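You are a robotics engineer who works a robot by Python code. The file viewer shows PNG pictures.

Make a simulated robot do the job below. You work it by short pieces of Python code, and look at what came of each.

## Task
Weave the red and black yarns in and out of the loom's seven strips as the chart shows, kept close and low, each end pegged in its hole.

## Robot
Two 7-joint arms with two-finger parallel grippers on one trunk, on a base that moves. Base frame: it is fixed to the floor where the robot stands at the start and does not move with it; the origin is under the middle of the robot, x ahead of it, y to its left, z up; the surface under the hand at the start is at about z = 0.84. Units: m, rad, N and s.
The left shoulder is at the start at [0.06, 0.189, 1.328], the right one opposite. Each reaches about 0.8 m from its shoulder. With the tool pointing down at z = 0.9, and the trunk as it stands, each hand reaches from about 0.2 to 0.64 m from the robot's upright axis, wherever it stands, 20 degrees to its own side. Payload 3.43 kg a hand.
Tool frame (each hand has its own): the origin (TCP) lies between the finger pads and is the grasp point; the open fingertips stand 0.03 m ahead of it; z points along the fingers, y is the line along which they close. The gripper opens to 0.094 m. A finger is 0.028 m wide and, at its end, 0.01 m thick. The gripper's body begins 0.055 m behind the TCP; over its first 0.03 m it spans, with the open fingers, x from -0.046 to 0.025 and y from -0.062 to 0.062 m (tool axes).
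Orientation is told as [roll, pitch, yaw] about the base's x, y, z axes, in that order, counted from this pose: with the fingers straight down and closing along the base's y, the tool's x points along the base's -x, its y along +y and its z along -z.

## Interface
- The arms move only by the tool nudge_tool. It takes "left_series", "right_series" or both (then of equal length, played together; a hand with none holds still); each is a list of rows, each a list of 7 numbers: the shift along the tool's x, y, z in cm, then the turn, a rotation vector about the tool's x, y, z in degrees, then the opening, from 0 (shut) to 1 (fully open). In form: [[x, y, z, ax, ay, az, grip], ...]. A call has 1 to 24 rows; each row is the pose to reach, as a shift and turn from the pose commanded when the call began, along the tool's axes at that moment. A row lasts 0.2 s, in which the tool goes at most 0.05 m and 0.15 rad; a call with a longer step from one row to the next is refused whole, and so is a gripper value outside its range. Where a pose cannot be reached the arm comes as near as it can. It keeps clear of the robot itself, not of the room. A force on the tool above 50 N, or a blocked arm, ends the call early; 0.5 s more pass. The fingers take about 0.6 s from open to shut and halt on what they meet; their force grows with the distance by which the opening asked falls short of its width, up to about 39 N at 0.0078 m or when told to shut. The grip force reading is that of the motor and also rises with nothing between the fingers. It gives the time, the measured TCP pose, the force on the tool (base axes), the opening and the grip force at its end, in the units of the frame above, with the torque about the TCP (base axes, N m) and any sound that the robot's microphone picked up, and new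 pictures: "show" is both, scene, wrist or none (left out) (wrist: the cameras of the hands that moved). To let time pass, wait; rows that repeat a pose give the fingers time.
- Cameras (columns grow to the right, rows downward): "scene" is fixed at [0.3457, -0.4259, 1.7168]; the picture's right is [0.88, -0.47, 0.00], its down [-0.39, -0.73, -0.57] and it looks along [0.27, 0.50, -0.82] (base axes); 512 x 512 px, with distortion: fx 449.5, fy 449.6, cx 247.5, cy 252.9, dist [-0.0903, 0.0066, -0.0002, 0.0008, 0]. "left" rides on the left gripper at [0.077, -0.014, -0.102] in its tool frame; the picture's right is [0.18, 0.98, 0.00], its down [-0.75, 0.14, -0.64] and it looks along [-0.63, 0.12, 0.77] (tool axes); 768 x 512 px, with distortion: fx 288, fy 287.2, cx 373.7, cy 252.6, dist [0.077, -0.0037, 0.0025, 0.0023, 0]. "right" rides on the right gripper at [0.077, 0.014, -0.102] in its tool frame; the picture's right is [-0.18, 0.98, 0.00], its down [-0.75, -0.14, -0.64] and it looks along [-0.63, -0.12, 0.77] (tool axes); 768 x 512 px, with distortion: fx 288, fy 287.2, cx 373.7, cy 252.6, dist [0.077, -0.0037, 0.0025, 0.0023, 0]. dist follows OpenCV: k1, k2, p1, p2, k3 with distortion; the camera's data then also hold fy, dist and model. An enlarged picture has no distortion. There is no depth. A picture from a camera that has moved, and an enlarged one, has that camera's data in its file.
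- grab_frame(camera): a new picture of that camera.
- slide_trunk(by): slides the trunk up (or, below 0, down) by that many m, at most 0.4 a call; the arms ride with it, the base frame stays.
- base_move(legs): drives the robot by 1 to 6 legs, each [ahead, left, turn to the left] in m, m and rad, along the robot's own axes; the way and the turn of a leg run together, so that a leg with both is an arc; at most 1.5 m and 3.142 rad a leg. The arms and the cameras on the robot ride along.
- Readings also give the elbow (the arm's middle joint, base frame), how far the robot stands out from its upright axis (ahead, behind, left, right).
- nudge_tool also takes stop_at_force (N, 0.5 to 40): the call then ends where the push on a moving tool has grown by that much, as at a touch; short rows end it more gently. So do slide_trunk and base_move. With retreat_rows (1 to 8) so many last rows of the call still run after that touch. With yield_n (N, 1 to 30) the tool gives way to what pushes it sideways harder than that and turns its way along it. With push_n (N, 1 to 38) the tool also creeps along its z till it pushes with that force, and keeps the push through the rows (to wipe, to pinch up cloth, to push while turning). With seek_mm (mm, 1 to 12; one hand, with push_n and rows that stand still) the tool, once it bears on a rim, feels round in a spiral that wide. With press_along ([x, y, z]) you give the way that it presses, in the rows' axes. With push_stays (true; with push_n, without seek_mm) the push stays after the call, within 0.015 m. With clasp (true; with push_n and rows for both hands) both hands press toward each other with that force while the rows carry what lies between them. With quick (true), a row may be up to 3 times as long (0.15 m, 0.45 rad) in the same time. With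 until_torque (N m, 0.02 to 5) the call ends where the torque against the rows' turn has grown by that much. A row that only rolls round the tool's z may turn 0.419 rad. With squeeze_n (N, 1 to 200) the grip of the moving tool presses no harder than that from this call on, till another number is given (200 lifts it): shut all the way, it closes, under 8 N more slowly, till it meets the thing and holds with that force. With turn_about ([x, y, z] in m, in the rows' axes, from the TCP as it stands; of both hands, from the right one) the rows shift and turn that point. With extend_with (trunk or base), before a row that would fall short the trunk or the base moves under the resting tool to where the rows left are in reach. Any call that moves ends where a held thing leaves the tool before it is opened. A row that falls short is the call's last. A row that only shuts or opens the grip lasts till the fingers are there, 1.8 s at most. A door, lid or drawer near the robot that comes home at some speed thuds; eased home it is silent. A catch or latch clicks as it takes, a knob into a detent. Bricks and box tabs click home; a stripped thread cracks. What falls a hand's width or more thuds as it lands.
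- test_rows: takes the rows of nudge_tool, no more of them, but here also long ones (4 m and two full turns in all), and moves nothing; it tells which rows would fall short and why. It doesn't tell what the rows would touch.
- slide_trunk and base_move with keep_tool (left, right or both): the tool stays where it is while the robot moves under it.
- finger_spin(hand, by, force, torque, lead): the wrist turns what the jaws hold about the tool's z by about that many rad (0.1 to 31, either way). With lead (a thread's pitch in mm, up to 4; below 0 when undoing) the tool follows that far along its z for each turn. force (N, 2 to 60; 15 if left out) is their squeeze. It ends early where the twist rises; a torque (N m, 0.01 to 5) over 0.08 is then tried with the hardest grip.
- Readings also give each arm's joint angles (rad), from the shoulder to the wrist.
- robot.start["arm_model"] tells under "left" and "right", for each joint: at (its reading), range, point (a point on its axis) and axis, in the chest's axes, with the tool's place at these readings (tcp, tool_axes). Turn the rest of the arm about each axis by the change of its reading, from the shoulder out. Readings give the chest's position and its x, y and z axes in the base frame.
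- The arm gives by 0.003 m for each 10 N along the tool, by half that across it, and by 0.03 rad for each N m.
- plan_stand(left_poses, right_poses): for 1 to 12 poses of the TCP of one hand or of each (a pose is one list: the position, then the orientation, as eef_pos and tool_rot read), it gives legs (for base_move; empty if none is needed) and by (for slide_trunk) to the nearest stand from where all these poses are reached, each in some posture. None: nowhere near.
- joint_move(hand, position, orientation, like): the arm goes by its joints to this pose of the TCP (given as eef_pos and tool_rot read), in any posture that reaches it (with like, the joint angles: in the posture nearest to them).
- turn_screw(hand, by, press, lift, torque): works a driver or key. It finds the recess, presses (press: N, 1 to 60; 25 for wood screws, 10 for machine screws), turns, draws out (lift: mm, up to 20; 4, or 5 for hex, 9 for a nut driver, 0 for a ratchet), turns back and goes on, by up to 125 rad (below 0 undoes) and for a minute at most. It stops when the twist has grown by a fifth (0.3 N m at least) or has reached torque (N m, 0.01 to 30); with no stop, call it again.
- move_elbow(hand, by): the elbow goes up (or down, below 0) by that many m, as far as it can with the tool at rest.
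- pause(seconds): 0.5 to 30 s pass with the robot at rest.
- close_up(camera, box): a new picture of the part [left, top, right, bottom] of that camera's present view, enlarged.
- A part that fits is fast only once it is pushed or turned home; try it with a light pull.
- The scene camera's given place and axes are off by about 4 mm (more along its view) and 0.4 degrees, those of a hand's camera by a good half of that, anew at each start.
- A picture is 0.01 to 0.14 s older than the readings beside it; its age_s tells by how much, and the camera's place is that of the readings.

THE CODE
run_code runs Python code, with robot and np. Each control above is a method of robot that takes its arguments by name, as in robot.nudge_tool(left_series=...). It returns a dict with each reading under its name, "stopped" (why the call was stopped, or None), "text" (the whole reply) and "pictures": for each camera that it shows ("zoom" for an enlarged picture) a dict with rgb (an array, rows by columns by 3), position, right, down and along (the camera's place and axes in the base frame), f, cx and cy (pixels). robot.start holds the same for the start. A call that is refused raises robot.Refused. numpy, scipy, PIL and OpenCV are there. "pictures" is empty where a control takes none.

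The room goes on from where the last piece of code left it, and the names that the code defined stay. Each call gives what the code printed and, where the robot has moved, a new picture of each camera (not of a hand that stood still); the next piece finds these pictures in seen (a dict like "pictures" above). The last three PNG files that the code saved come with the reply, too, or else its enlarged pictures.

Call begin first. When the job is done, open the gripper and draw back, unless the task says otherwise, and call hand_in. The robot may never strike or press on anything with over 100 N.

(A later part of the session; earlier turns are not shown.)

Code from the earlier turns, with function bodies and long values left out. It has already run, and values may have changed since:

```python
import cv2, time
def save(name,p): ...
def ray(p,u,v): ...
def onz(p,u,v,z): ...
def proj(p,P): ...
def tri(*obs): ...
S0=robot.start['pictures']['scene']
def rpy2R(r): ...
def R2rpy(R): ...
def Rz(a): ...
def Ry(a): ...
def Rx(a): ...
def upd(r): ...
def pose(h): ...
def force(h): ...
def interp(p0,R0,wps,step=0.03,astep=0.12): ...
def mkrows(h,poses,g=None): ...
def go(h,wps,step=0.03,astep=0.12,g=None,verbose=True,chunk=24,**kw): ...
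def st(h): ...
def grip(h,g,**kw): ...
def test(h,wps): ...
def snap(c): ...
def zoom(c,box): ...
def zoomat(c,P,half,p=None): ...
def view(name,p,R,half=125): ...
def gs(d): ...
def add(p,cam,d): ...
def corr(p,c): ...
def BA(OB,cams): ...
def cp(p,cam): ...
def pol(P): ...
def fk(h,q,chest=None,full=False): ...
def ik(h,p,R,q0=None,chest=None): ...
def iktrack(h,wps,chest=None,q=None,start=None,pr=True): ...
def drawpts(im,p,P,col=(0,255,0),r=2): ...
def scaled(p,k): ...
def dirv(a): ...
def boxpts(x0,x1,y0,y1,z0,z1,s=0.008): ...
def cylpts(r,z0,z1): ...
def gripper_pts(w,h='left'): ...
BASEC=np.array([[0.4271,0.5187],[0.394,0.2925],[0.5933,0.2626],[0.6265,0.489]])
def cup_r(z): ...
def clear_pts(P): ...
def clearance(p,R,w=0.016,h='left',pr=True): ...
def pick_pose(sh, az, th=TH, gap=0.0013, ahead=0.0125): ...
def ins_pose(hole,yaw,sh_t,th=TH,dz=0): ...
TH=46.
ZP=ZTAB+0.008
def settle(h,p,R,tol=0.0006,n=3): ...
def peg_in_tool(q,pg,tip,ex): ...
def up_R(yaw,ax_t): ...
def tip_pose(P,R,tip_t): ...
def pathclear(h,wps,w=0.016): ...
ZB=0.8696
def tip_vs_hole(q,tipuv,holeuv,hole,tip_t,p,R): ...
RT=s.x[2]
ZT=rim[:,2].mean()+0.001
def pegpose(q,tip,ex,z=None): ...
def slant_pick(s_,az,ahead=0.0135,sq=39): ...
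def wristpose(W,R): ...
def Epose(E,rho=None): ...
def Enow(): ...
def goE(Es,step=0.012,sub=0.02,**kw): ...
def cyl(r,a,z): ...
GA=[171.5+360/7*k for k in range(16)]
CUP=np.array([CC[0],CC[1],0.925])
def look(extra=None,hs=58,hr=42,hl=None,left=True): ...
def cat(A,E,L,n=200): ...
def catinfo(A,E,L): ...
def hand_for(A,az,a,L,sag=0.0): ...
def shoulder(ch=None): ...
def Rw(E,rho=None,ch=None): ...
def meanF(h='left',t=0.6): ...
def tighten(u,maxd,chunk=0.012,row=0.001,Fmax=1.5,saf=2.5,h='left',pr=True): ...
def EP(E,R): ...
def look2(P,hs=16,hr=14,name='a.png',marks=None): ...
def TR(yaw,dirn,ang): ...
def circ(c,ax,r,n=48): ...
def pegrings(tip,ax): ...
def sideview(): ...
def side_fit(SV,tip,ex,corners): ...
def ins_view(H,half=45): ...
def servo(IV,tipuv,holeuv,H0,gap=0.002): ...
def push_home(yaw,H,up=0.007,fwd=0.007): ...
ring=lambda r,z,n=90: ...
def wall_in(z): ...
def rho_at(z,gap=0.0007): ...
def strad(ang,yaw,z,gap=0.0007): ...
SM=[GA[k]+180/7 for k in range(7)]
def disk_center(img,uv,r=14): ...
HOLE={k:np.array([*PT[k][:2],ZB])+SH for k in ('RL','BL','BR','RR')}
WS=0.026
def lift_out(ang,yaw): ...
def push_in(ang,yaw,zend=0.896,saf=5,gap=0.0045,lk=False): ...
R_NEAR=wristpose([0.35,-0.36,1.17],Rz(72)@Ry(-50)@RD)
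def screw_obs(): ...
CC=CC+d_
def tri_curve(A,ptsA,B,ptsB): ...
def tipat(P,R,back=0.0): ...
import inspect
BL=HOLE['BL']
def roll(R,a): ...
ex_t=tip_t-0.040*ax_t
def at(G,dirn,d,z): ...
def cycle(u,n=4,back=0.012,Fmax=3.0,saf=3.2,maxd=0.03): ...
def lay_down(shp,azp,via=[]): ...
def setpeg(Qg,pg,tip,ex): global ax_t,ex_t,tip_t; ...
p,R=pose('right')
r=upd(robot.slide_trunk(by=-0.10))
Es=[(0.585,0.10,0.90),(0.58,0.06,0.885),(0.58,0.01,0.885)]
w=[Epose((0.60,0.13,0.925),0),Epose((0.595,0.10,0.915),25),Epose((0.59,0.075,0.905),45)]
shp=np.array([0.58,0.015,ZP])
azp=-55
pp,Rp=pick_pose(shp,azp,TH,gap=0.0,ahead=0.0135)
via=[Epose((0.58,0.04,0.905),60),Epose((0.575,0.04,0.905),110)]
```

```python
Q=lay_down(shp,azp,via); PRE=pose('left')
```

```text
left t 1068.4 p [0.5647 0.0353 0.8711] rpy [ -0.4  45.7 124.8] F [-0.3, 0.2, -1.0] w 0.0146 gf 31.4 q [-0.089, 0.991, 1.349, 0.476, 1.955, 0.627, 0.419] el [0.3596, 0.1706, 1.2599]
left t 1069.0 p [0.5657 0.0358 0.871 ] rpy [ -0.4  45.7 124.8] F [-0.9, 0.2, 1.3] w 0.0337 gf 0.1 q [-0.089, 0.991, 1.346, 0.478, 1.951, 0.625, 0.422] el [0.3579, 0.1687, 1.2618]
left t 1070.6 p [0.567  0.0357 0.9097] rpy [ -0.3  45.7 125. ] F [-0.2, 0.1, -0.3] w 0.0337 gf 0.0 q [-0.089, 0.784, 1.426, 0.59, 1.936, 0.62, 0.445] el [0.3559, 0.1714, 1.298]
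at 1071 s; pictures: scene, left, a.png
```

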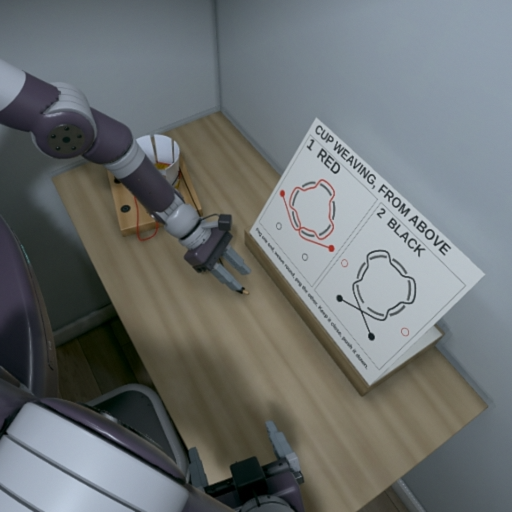

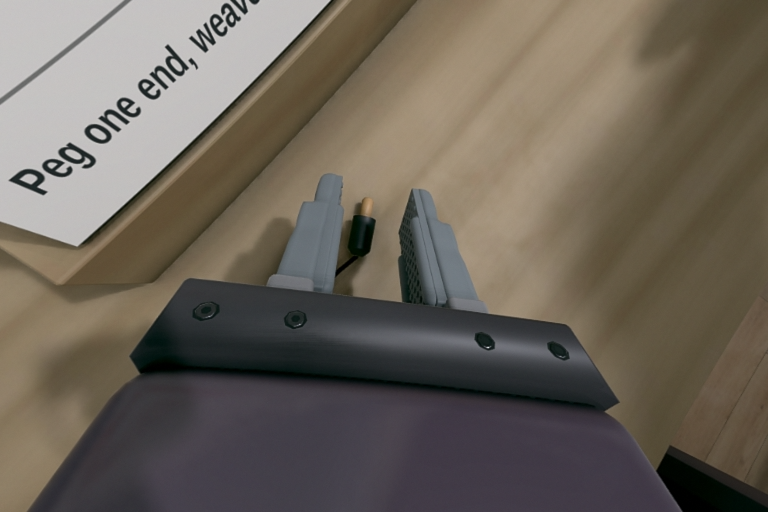

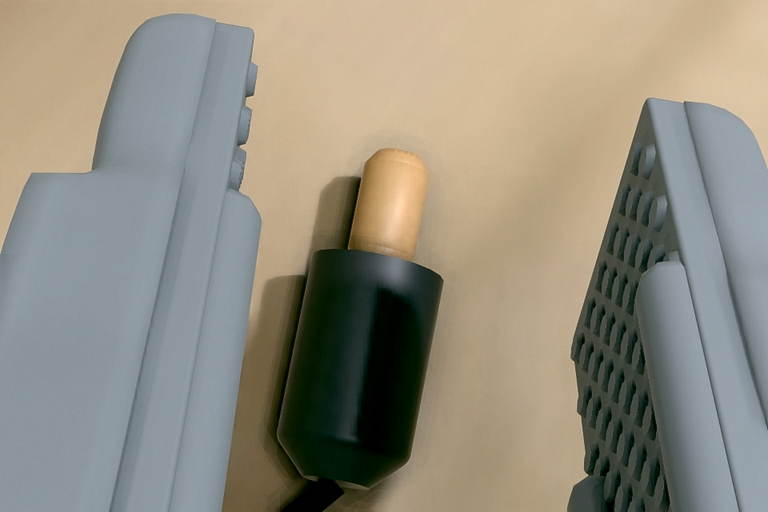

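```python
ang=349; yaw=79
w=[(PRE[0]+[0,0,0.08],PRE[1]),(np.array([0.58,0.16,1.05]),TR(105,300,10)),(np.array([0.59,0.28,1.06]),TR(yaw,0,0)),strad(ang,yaw,1.03,0.0045),strad(ang,yaw,0.997,0.0045)]
iktrack('left',w+[strad(ang,yaw,0.899,0.0045)]); m=pathclear('left',w,0.03)
r=go('left',w,step=0.025,g=WS/0.094)
go('right',[(np.array([0.42,-0.21,1.06]),Rz(7)@R_NEAR[1])],step=0.03)
z=zoomat('left',CUP,120); q=cp(z,'left'); im=z['rgb'].copy()
drawpts(im,q,[cyl(RT,a,ZT) for a in range(0,360,6)]); save('b.png',im)
look(left=False);
```

```text
[0.567 0.036 0.99 ] q [-0.08  0.45  1.45  0.84  1.84  0.6   0.55] err 0.0000 0.000 wrist [0.482 0.155 1.133]
[0.58 0.16 1.05] q [0.02 0.54 0.74 1.26 0.31 0.53 1.56] err 0.0000 0.000 wrist [0.562 0.191 1.252]
[0.59 0.28 1.06] q [0.21 0.65 0.64 1.13 0.   0.72 1.17] err 0.0000 0.000 wrist [0.59  0.28  1.265]
[0.594 0.374 1.06 ] q [0.4  0.78 0.55 1.   0.   0.81 0.99] err 0.0000 0.000 wrist [0.594 0.374 1.265]
[0.594 0.374 1.027] q [0.4  0.85 0.56 0.96 0.   0.76 0.99] err 0.0000 0.000 wrist [0.594 0.374 1.232]
[0.59  0.375 0.929] q [0.4  1.12 0.55 0.82 0.   0.66 0.98] err 0.0000 0.000 wrist [0.59  0.375 1.134]
{'cup': 23, 'wall': 196, 'back': 164, 'base': 127, 'table': 52}
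left t 1075.8 p [0.5961 0.3738 1.0281] rpy [ 0.2  0.1 78.8] F [0.3, -0.4, 0.4] w 0.0264 gf 0.1 q [0.393, 0.892, 0.433, 1.087, 0.002, 0.731, 0.986] el [0.4037, 0.298, 1.4122]
right t 1078.0 p [ 0.4208 -0.2093  1.06  ] rpy [  0.1 -49.7  79.4] F [-0.4, -0.8, -0.2] w 0.094 gf 0.1 q [0.602, 0.531, 0.749, 1.754, -2.065, -0.916, 0.122] el [0.3361, -0.328, 1.457]
at 1078 s; pictures: scene, right, left, b.png, a.png
```

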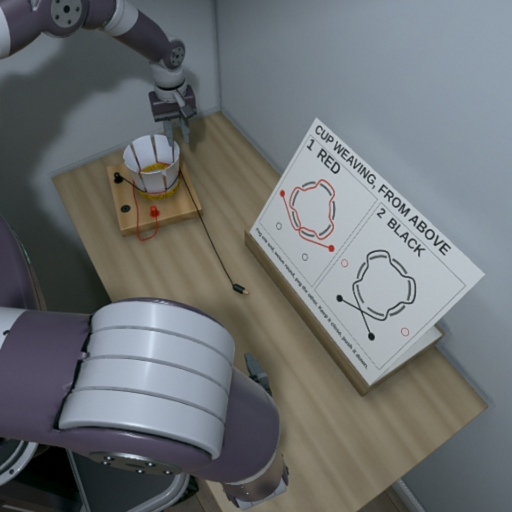

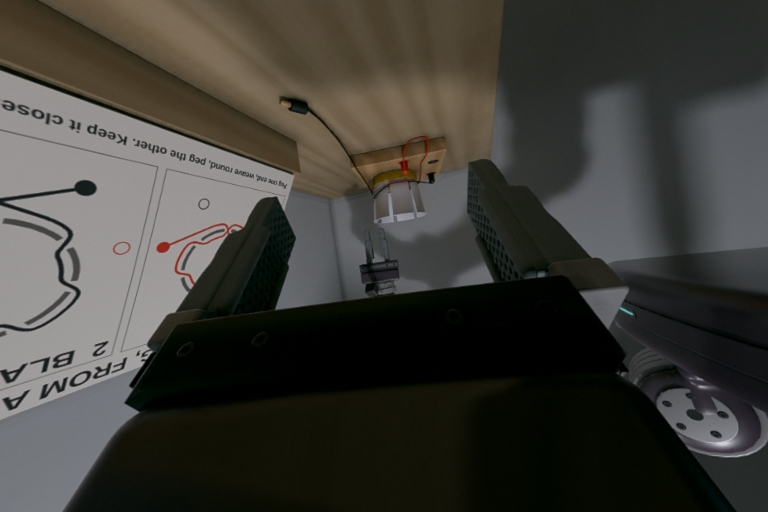

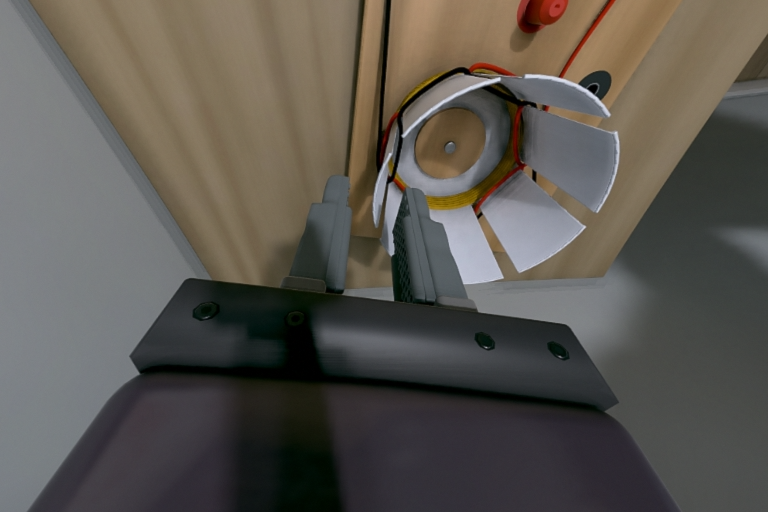

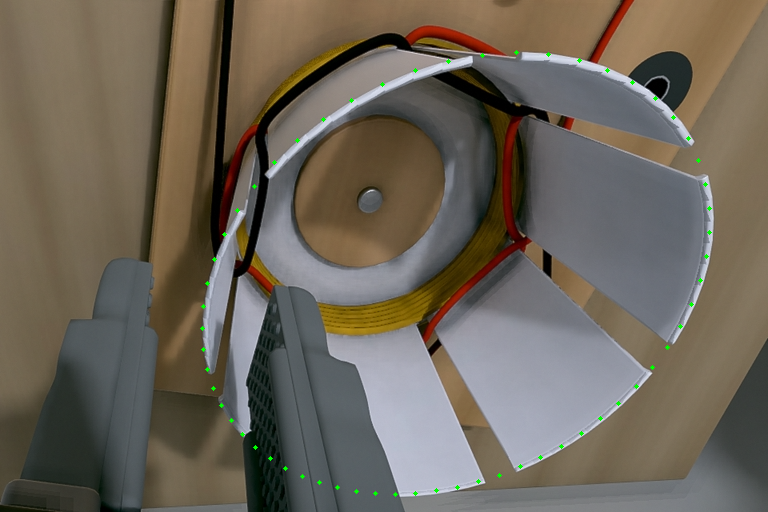

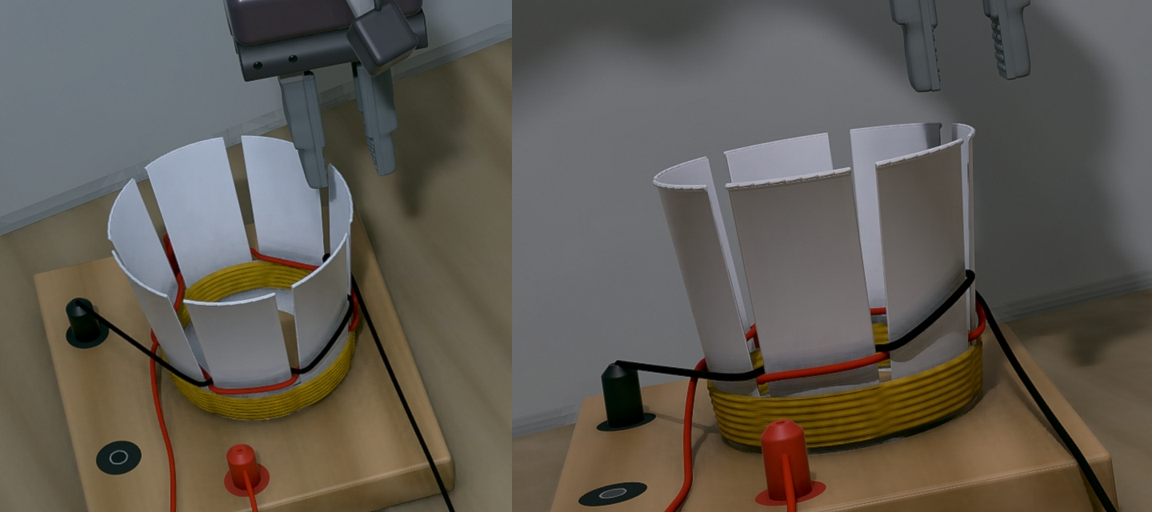

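```python
push_in(349,79,zend=0.899,lk=False)
z=zoomat('left',CUP,120); save('b.png',z['rgb'])
look(left=False);
```

```text
349 tip z 0.8994 rho 0.0493 F rad -0.2 z 0.7
at 1091 s; pictures: scene, b.png, a.png
```

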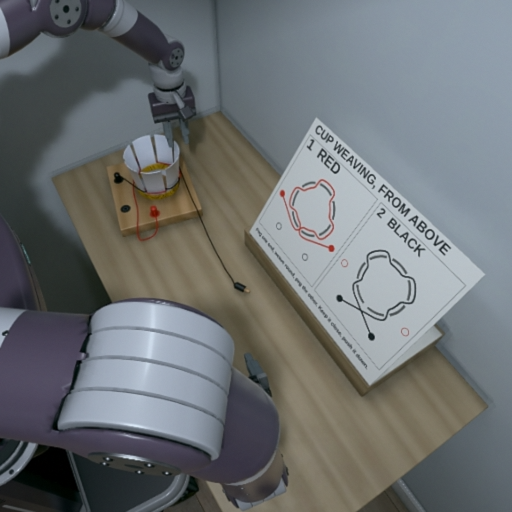

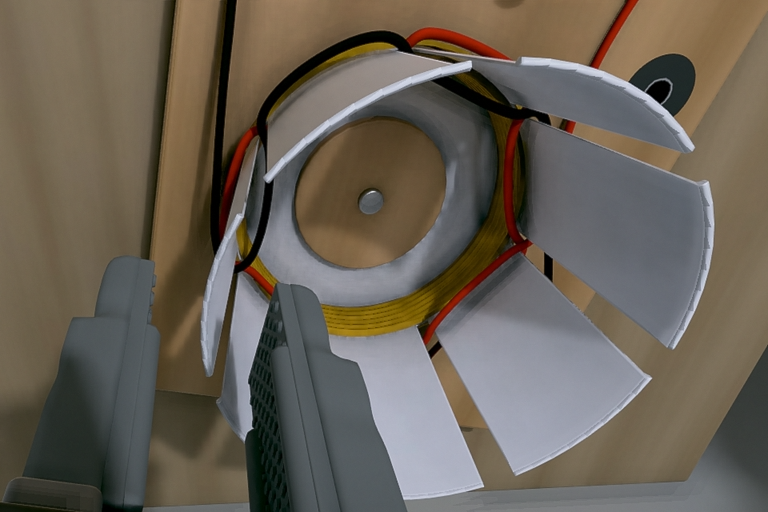

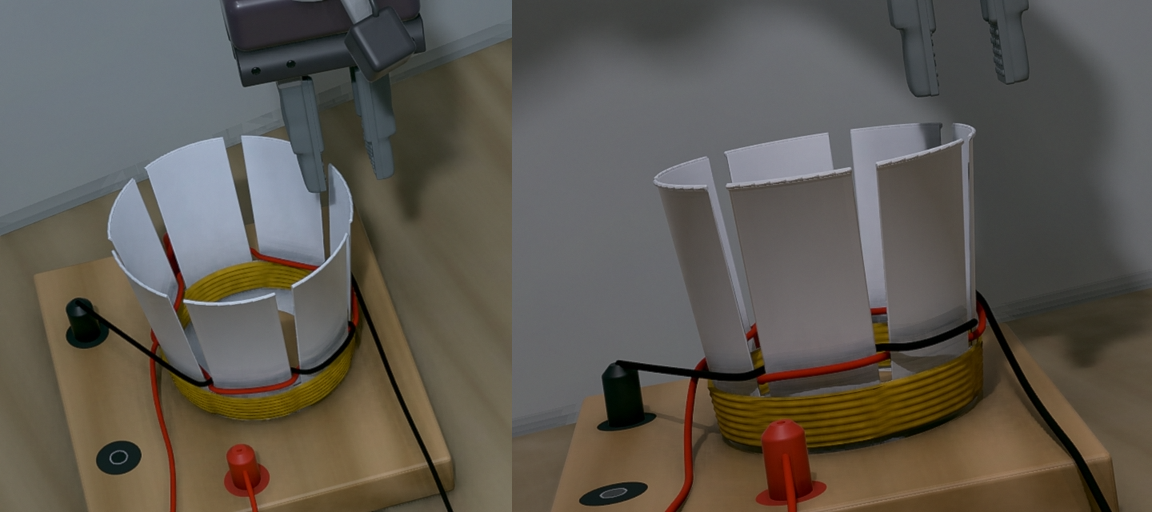

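```python
go('right',[(np.array([0.39,-0.33,1.12]),Rz(7)@R_NEAR[1])],step=0.03,verbose=False)
w=[strad(349,79,1.03,0.0045),(np.array([0.59,0.28,1.06]),TR(79,0,0)),(np.array([0.58,0.16,1.05]),TR(105,300,10)),(PRE[0]+[0,0,0.08],PRE[1]),PRE]
r=go('left',w,step=0.025,g=0.36)
z=zoomat('left',shp,45); save('a.png',np.clip(z['rgb']*1.2,0,255).astype(np.uint8)); Q=cp(z,'left')
```

```text
left t 1097.5 p [0.5638 0.0367 0.9076] rpy [ -0.7  45.4 124.3] F [1.0, 0.5, 0.8] w 0.0335 gf 0.0 q [-0.091, 0.806, 1.386, 0.63, 1.962, 0.623, 0.405] el [0.359, 0.1671, 1.2973]
at 1097 s; pictures: scene, right, left, a.png
```

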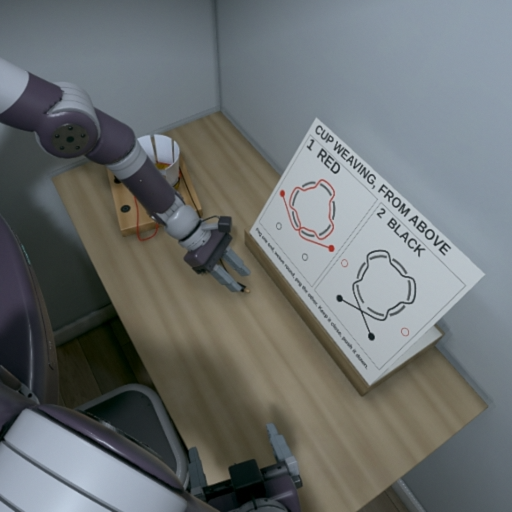

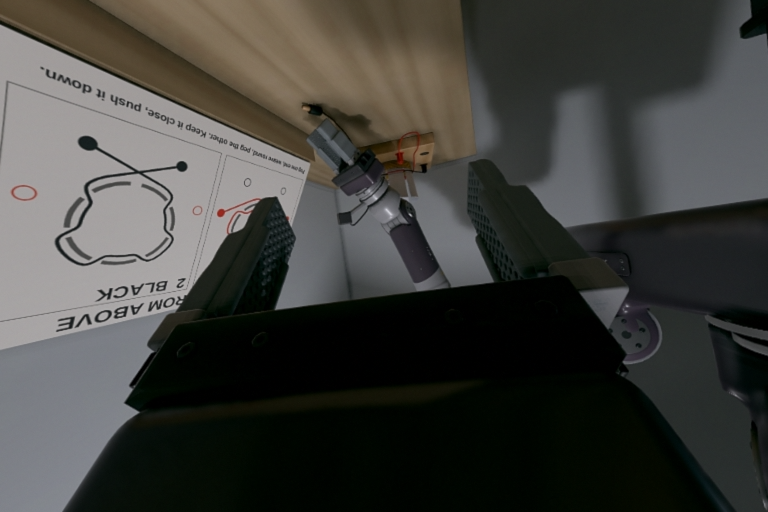

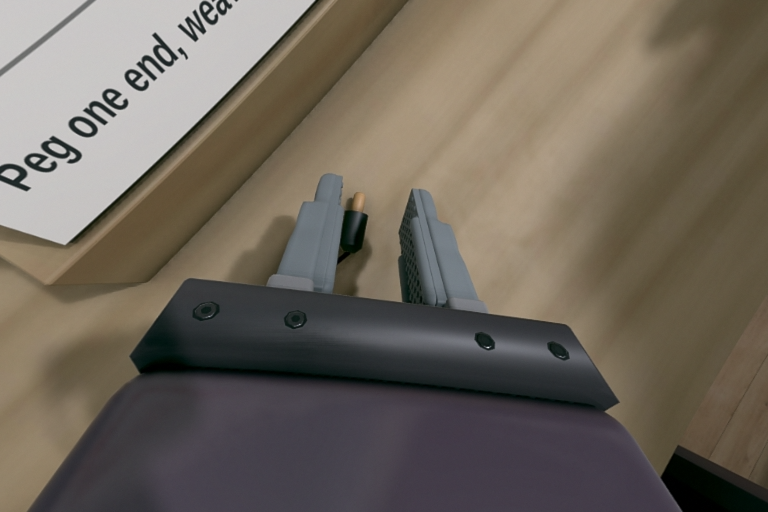

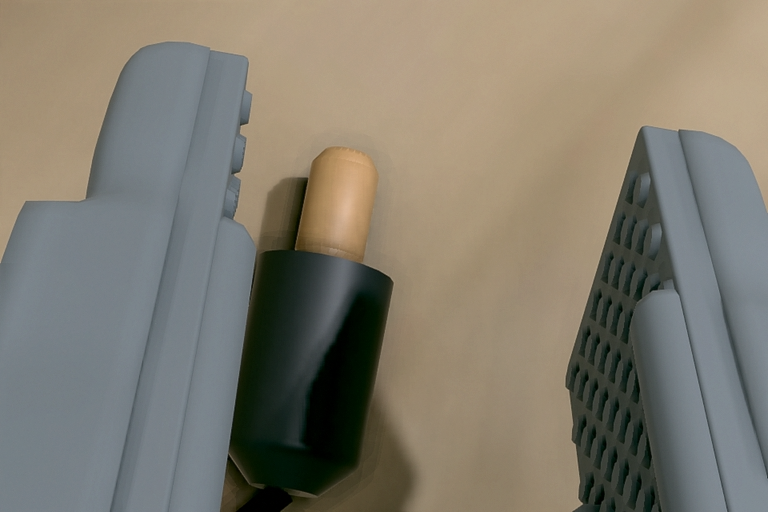

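```python
sh,az=pegpose(Q,(348,154),(282,489))
pg,g=slant_pick(sh,az,sq=32)
Qg=cp(g,'left'); save('a.png',np.clip(g['rgb']*1.3,0,255).astype(np.uint8))
```

```text
tip [0.5909 0.0081 0.8476] exit [0.5698 0.0419 0.8476] az -58.1 len 0.0398
left t 1099.6 p [0.5703 0.0409 0.8711] rpy [ -0.6  46.  121.5] F [0.7, -0.1, -0.2] w 0.0335 gf 0.0 q [-0.059, 1.028, 1.253, 0.539, 1.874, 0.658, 0.421] el [0.3709, 0.1737, 1.2601]
off [ 0.1803 -0.5308  0.5895]
left t 1100.2 p [0.5705 0.0406 0.8713] rpy [  0.   46.1 122. ] F [-0.5, 0.7, -0.2] w 0.0335 gf 0.1 q [-0.056, 1.033, 1.244, 0.543, 1.868, 0.663, 0.429] el [0.3707, 0.1727, 1.2612]
left t 1101.6 p [0.5695 0.0403 0.8743] rpy [  0.   46.  122.1] F [0.2, -0.4, -0.4] w 0.0146 gf 28.6 q [-0.058, 1.026, 1.244, 0.55, 1.862, 0.658, 0.435] el [0.3696, 0.1729, 1.2627]
at 1102 s; pictures: scene, left, a.png
```

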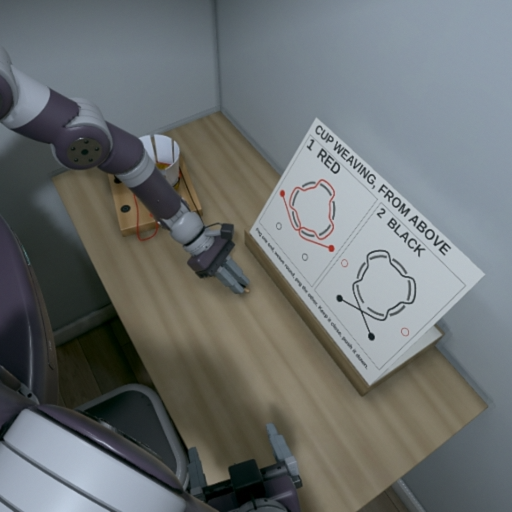

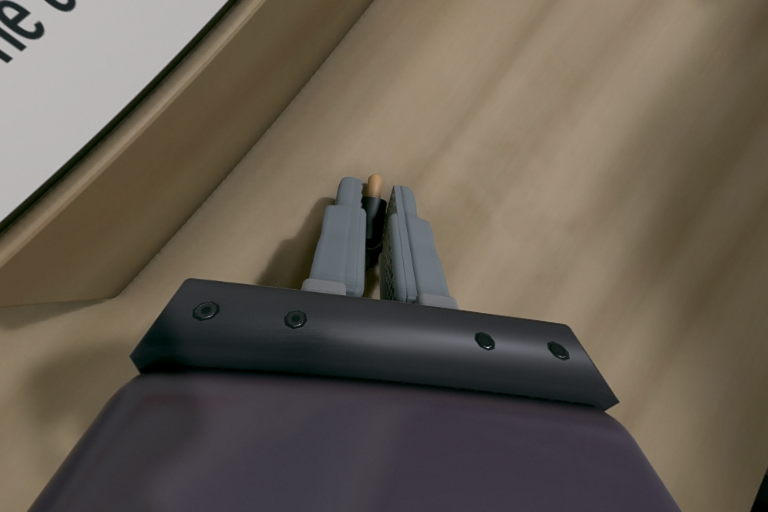

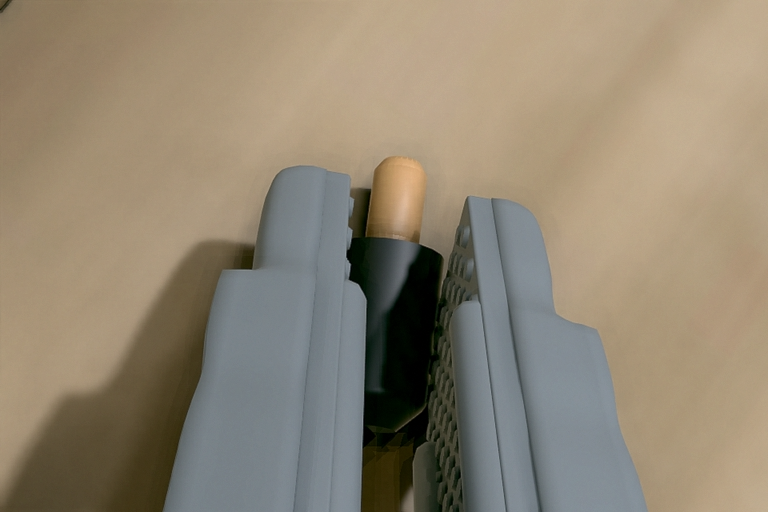

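```python
p,R=pose('left'); RHO=90
w=[(p+[0,0,0.03],R),Epose((0.58,0.04,0.90),110),Epose((0.585,0.035,0.895),90)]
iktrack('left',w)
go('left',w,step=0.008)
d,T=tighten([0,-1,0],0.06,Fmax=2.8,saf=3.2)
print(Enow())
look(left=False);
```

```text
[0.57  0.04  0.904] q [-0.06  0.88  1.3   0.63  1.85  0.66  0.45] err 0.0000 0.000 wrist [0.491 0.165 1.047]
[0.581 0.023 0.916] q [-0.35  1.15  0.43  1.02  0.    0.53  1.95] err 0.0000 0.000 wrist [0.58  0.023 1.121]
[0.58  0.019 0.911] q [-0.36  1.17  0.43  1.01  0.    0.53  1.6 ] err 0.0000 0.000 wrist [0.58  0.019 1.116]
left t 1105.6 p [0.5782 0.0199 0.9087] rpy [-0.1 -0.1 71.2] F [-0.3, 0.7, 0.5] w 0.0146 gf 28.4 q [-0.358, 1.272, 0.188, 1.199, -0.002, 0.478, 1.606] el [0.4315, 0.0761, 1.3379]
d 9.6 T -0.10 [ 1.  -0.1 -0.2] 
d 22.5 T 1.70 [0.  1.7 0.4] 
d 35.6 T 3.80 [ 1.2  3.8 -0.1] 
[0.5845 0.0004 0.8935]
at 1118 s; pictures: scene, left, a.png
```

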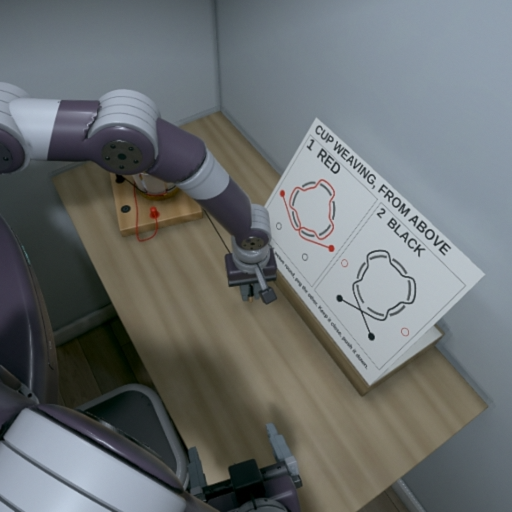

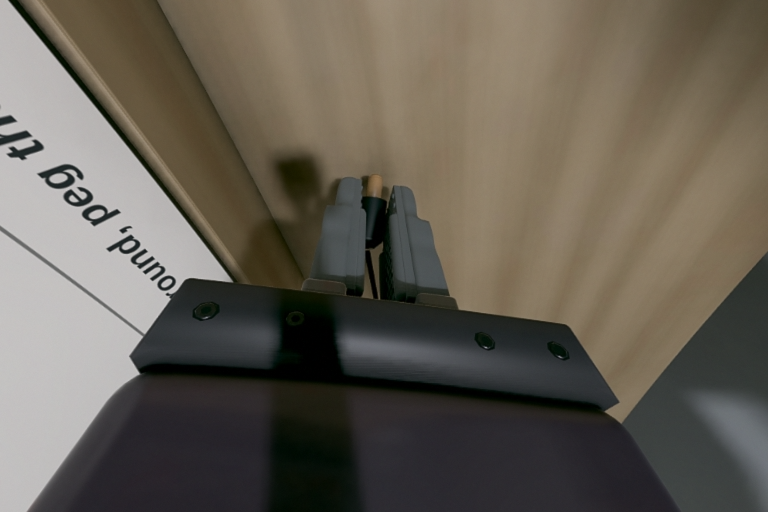

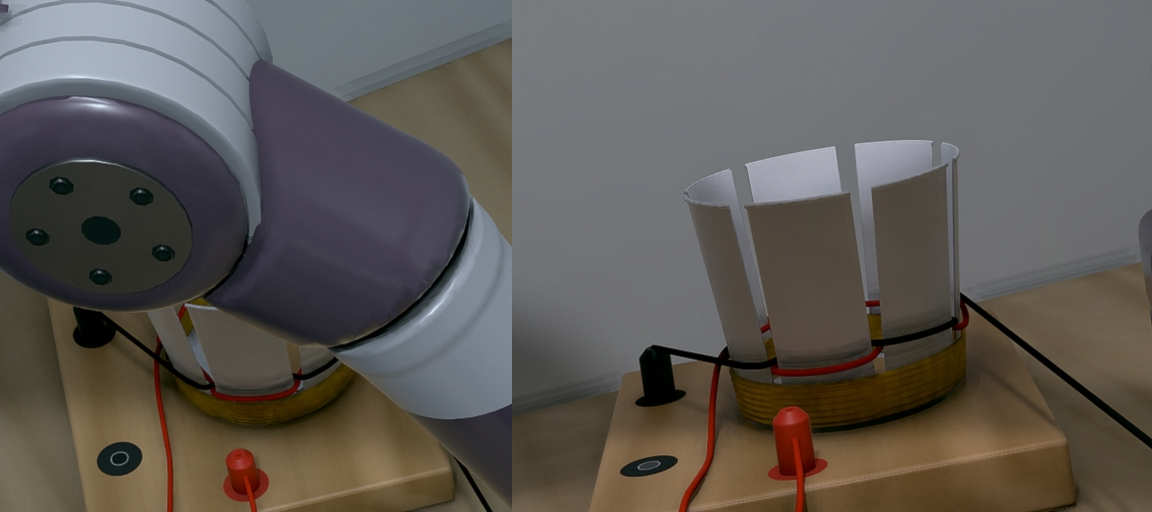

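```python
goE([(0.587,0.03,0.90),(0.60,0.16,0.98)],step=0.008)
r=upd(robot.slide_trunk(by=0.095)); print(r['stopped'],r['chest position']); print(Enow())
A=cyl(0.059,GA[4]+1,0.905); L=0.385
Es=[hand_for(A,300,0.07,L)-[0,0,0.01],hand_for(A,340,0.055,L),hand_for(A,17,0.045,L)]
print(Es); pathclear('left',[Epose(e) for e in Es]); iktrack('left',[Epose(e) for e in Es])
goE(Es,step=0.007)
z=zoomat('scene',CUP+[0,0,-0.01],58,S0); QS=cp(z,'scene'); im=cv2.resize(z['rgb'],(1024,1024),interpolation=cv2.INTER_CUBIC)
def drawloom(im,q,s=1):
    for P,c in (([cyl(RT,a,ZT) for a in range(0,360,6)],(0,255,0)),([cyl(RT,a,ZT) for a in GA[:7]],(255,0,255)),(list(HOLE.values()),(0,255,255)),([[*b,ZB] for b in BASEC],(255,255,0))):
        for u,v in proj(q,np.array(P)): cv2.circle(im,(int(round(u*s+(s-1)/2)),int(round(v*s+(s-1)/2))),2,c,-1)
im=np.ascontiguousarray(im); drawloom(im,QS,2); save('a.png',im)
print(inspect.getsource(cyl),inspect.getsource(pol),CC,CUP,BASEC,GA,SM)
```

```text
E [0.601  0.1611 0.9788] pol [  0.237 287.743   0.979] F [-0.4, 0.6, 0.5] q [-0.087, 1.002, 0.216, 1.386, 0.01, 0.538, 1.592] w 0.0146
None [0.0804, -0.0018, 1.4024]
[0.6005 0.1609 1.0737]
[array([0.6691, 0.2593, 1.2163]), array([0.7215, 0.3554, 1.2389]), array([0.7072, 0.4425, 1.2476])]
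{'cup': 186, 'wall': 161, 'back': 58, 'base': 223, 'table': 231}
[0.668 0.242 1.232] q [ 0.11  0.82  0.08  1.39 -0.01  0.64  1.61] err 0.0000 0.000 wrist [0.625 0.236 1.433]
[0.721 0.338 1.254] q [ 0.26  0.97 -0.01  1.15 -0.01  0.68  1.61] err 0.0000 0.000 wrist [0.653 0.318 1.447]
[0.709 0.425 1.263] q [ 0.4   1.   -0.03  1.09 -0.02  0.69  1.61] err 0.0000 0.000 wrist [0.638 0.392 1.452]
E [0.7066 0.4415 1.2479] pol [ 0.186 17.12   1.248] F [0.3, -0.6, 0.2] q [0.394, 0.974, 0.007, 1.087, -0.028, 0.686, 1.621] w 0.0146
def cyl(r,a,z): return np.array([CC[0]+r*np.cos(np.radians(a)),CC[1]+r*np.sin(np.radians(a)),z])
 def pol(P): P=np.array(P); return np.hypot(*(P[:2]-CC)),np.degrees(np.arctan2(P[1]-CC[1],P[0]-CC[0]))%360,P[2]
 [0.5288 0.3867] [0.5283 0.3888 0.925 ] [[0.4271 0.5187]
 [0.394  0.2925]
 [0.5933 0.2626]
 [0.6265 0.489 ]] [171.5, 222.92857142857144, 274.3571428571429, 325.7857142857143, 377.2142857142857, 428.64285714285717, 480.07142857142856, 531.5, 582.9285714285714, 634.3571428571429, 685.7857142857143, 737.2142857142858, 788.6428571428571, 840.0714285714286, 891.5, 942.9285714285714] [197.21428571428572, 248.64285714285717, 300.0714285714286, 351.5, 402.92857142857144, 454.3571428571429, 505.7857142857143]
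at 1139 s; pictures: scene, right, left, a.png
```

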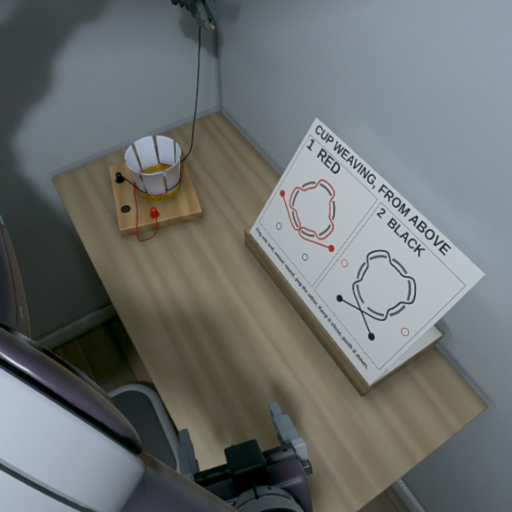

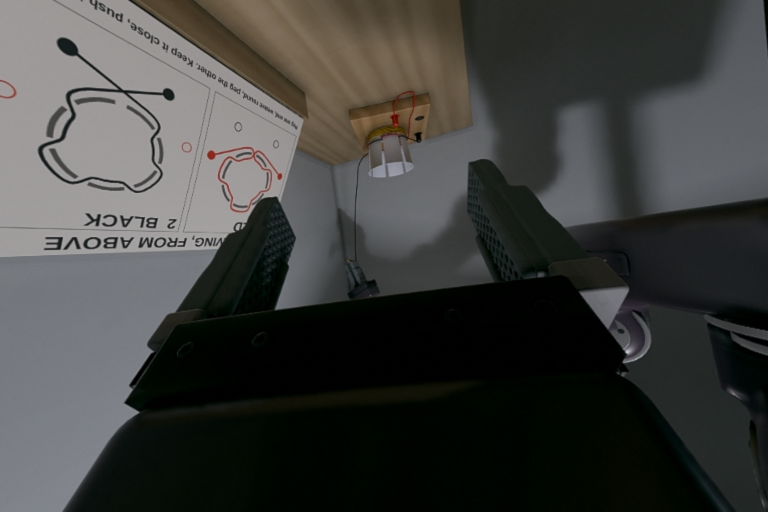

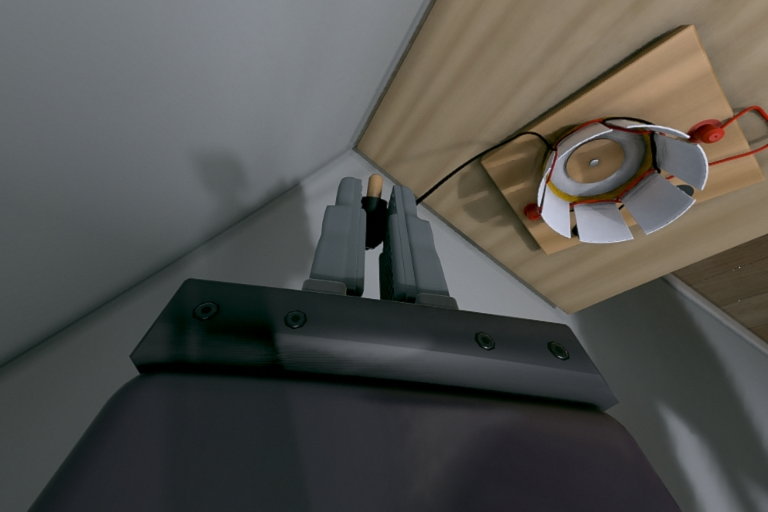

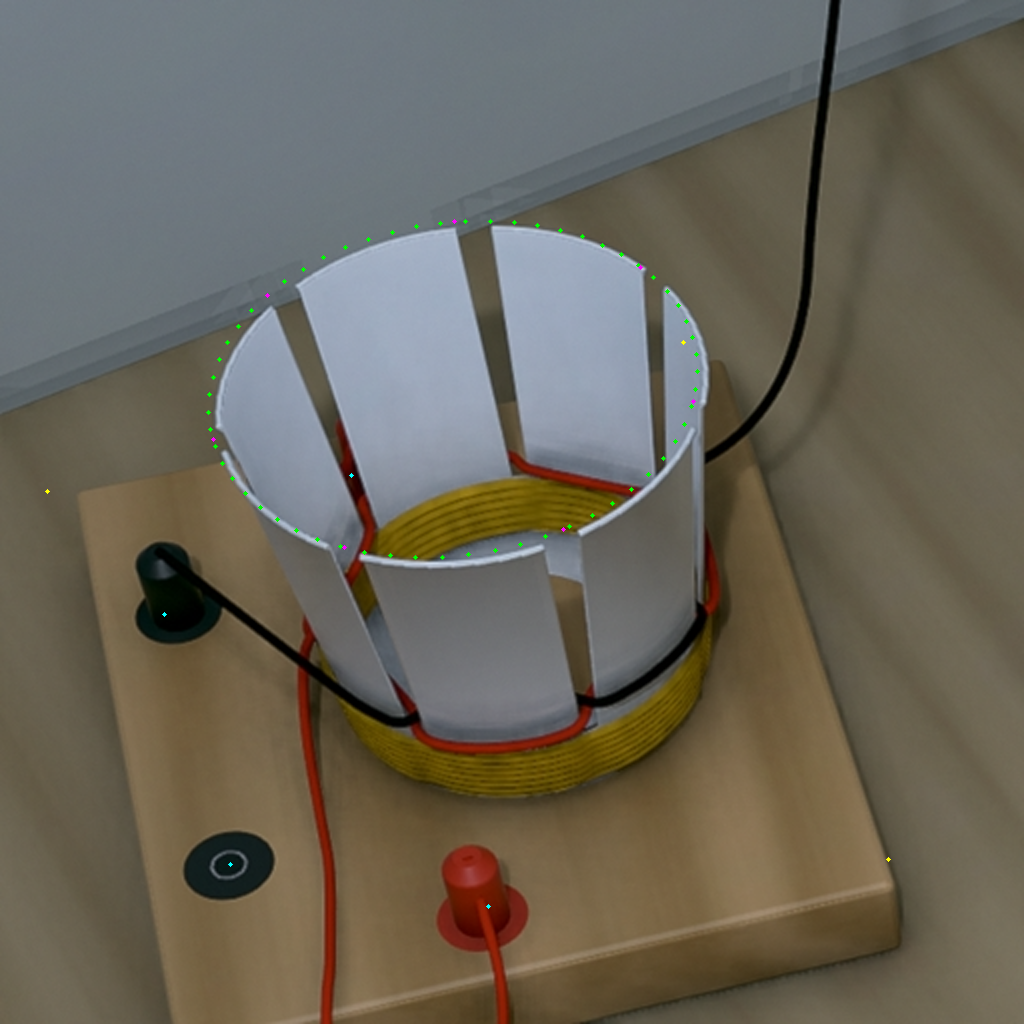

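```python
px={'BL':(178,612),'BR':(229,865),'RR':(483,916)}
old=[HOLE[k][:2] for k in px]+[BASEC[0],BASEC[2],BASEC[3]]
new=[onz(QS,(u-0.5)/2,(v-0.5)/2,ZB)[:2] for u,v in list(px.values())+[(78,493),(892,880),(720,362)]]
old=np.array(old); new=np.array(new); print((new-old)*1e3)
a=old-old.mean(0); b=new-new.mean(0); th=np.arctan2((a[:,0]*b[:,1]-a[:,1]*b[:,0]).sum(),(a*b).sum()); R2=np.array([[np.cos(th),-np.sin(th)],[np.sin(th),np.cos(th)]])
mv=lambda P:(np.array(P)-old.mean(0))@R2.T+new.mean(0)
print(np.degrees(th),(mv(old)-new)*1e3,mv(CC))
def move_loom(mv,dth):
    global CC,CUP,BASEC,GA,SM,BL
    CC=mv(CC); CUP=np.r_[mv(CUP[:2]),CUP[2]]; BASEC=mv(BASEC); GA=[g+dth for g in GA]; SM=[g+dth for g in SM]
    for k in HOLE: HOLE[k]=np.r_[mv(HOLE[k][:2]),ZB]
    BL=HOLE['BL']
move_loom(mv,np.degrees(th))
z=zoomat('left',CUP,100); q=cp(z,'left'); im=np.ascontiguousarray(z['rgb']); drawloom(im,q); save('b.png',im)
im=np.ascontiguousarray(cv2.resize(QS['rgb'],(1024,1024),interpolation=cv2.INTER_CUBIC)); drawloom(im,QS,2); save('a.png',im)
```

```text
[[  3.9985  -1.2386]
 [ -0.5007  -0.3985]
 [ -2.5034  -2.8473]
 [  8.1592  -5.1471]
 [ -2.2935  -7.8313]
 [  6.7851 -14.1931]]
-2.6971092719096887 [[ 1.0169 -1.3576]
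 [ 0.6909 -1.3577]
 [ 0.3075 -1.637 ]
 [ 0.0038  3.1697]
 [-1.7786 -1.6831]
 [-0.2405  2.8657]] [0.5306 0.3801]
at 1139 s; pictures: b.png, a.png
```

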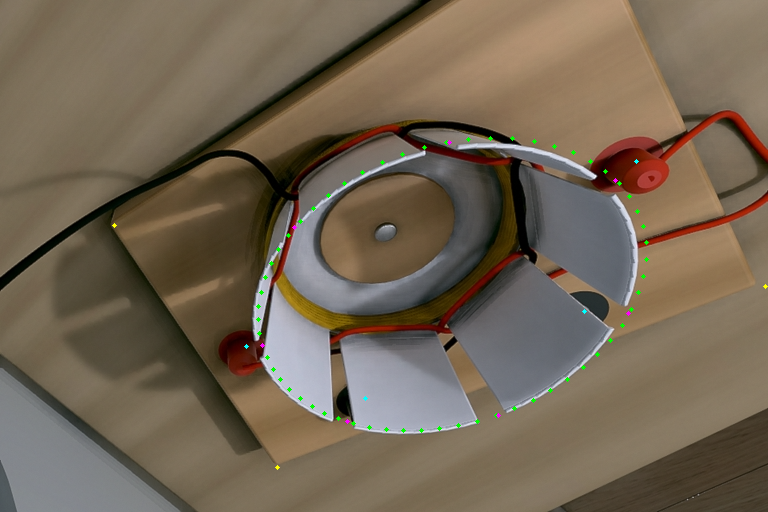

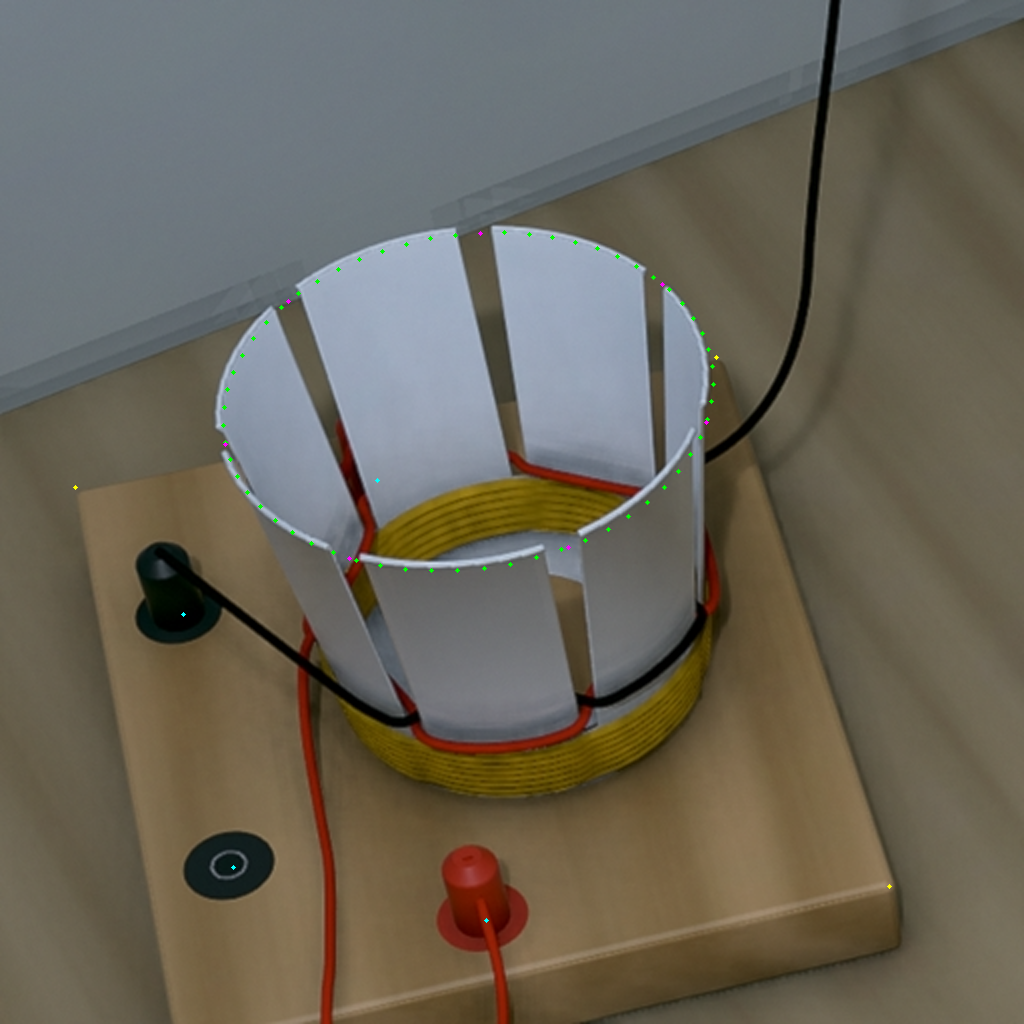

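```python
c0=np.array(CC); t=np.radians(0.5); R2=np.array([[np.cos(t),-np.sin(t)],[np.sin(t),np.cos(t)]])
move_loom(lambda P:(np.array(P)-c0)@R2.T+c0+[-0.0006,0.0018],0.5); print(CC,GA[:7],HOLE)
A=cyl(0.059,GA[4]+3,0.905); L=0.383
Es=[hand_for(A,45,0.044,L),hand_for(A,70,0.043,L),hand_for(A,GA[4]+82,0.042,L)]
print(Es); pathclear('left',[Epose(e) for e in Es]); iktrack('left',[Epose(e) for e in Es]);
```

```text
[0.53   0.3819] [np.float64(169.30289072809032), np.float64(220.73146215666176), np.float64(272.1600335852332), np.float64(323.58860501380457), np.float64(375.017176442376), np.float64(426.44574787094746), np.float64(477.87431929951885)] {'RL': array([0.5172, 0.4773, 0.8696]), 'BL': array([0.4456, 0.4506, 0.8696]), 'BR': array([0.4263, 0.3484, 0.8696]), 'RR': array([0.4835, 0.2968, 0.8696])}
[array([0.6751, 0.4891, 1.2465]), array([0.6285, 0.5166, 1.2474]), array([0.5712, 0.5213, 1.2483])]
{'cup': 257, 'wall': 73, 'back': 73, 'base': 359, 'table': 388}
[0.678 0.472 1.262] q [ 0.49  0.97  0.01  1.1  -0.02  0.69  1.61] err 0.0000 0.000 wrist [0.613 0.434 1.452]
[0.633 0.5   1.263] q [ 0.57  0.88  0.05  1.22 -0.02  0.65  1.61] err 0.0000 0.000 wrist [0.576 0.461 1.456]
[0.578 0.505 1.264] q [ 0.63  0.75  0.1   1.39 -0.02  0.62  1.62] err 0.0000 0.000 wrist [0.532 0.469 1.46 ]
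at 1139 s; pictures: none, as the robot has not moved
```

```python
goE(Es,step=0.006)
z0=1.248
goE([cyl(0.10,GA[5]+26,z0+0.005),cyl(0.06,GA[5]+32,z0+0.009)],step=0.005)
go('right',[(np.array([0.42,-0.21,1.12]),Rz(7)@R_NEAR[1])],step=0.03,verbose=False)
look();
```

```text
E [0.5721 0.5218 1.2489] pol [ 0.146 73.277  1.249] F [-0.2, -0.2, -0.2] q [0.625, 0.737, 0.113, 1.382, -0.03, 0.621, 1.632] w 0.0146
E [0.5197 0.4415 1.2567] pol [ 0.06  99.801  1.257] F [0.4, -0.2, -0.1] q [0.552, 0.487, 0.201, 1.688, -0.005, 0.572, 1.621] w 0.0146
at 1153 s; pictures: scene, right, left, a.png
```

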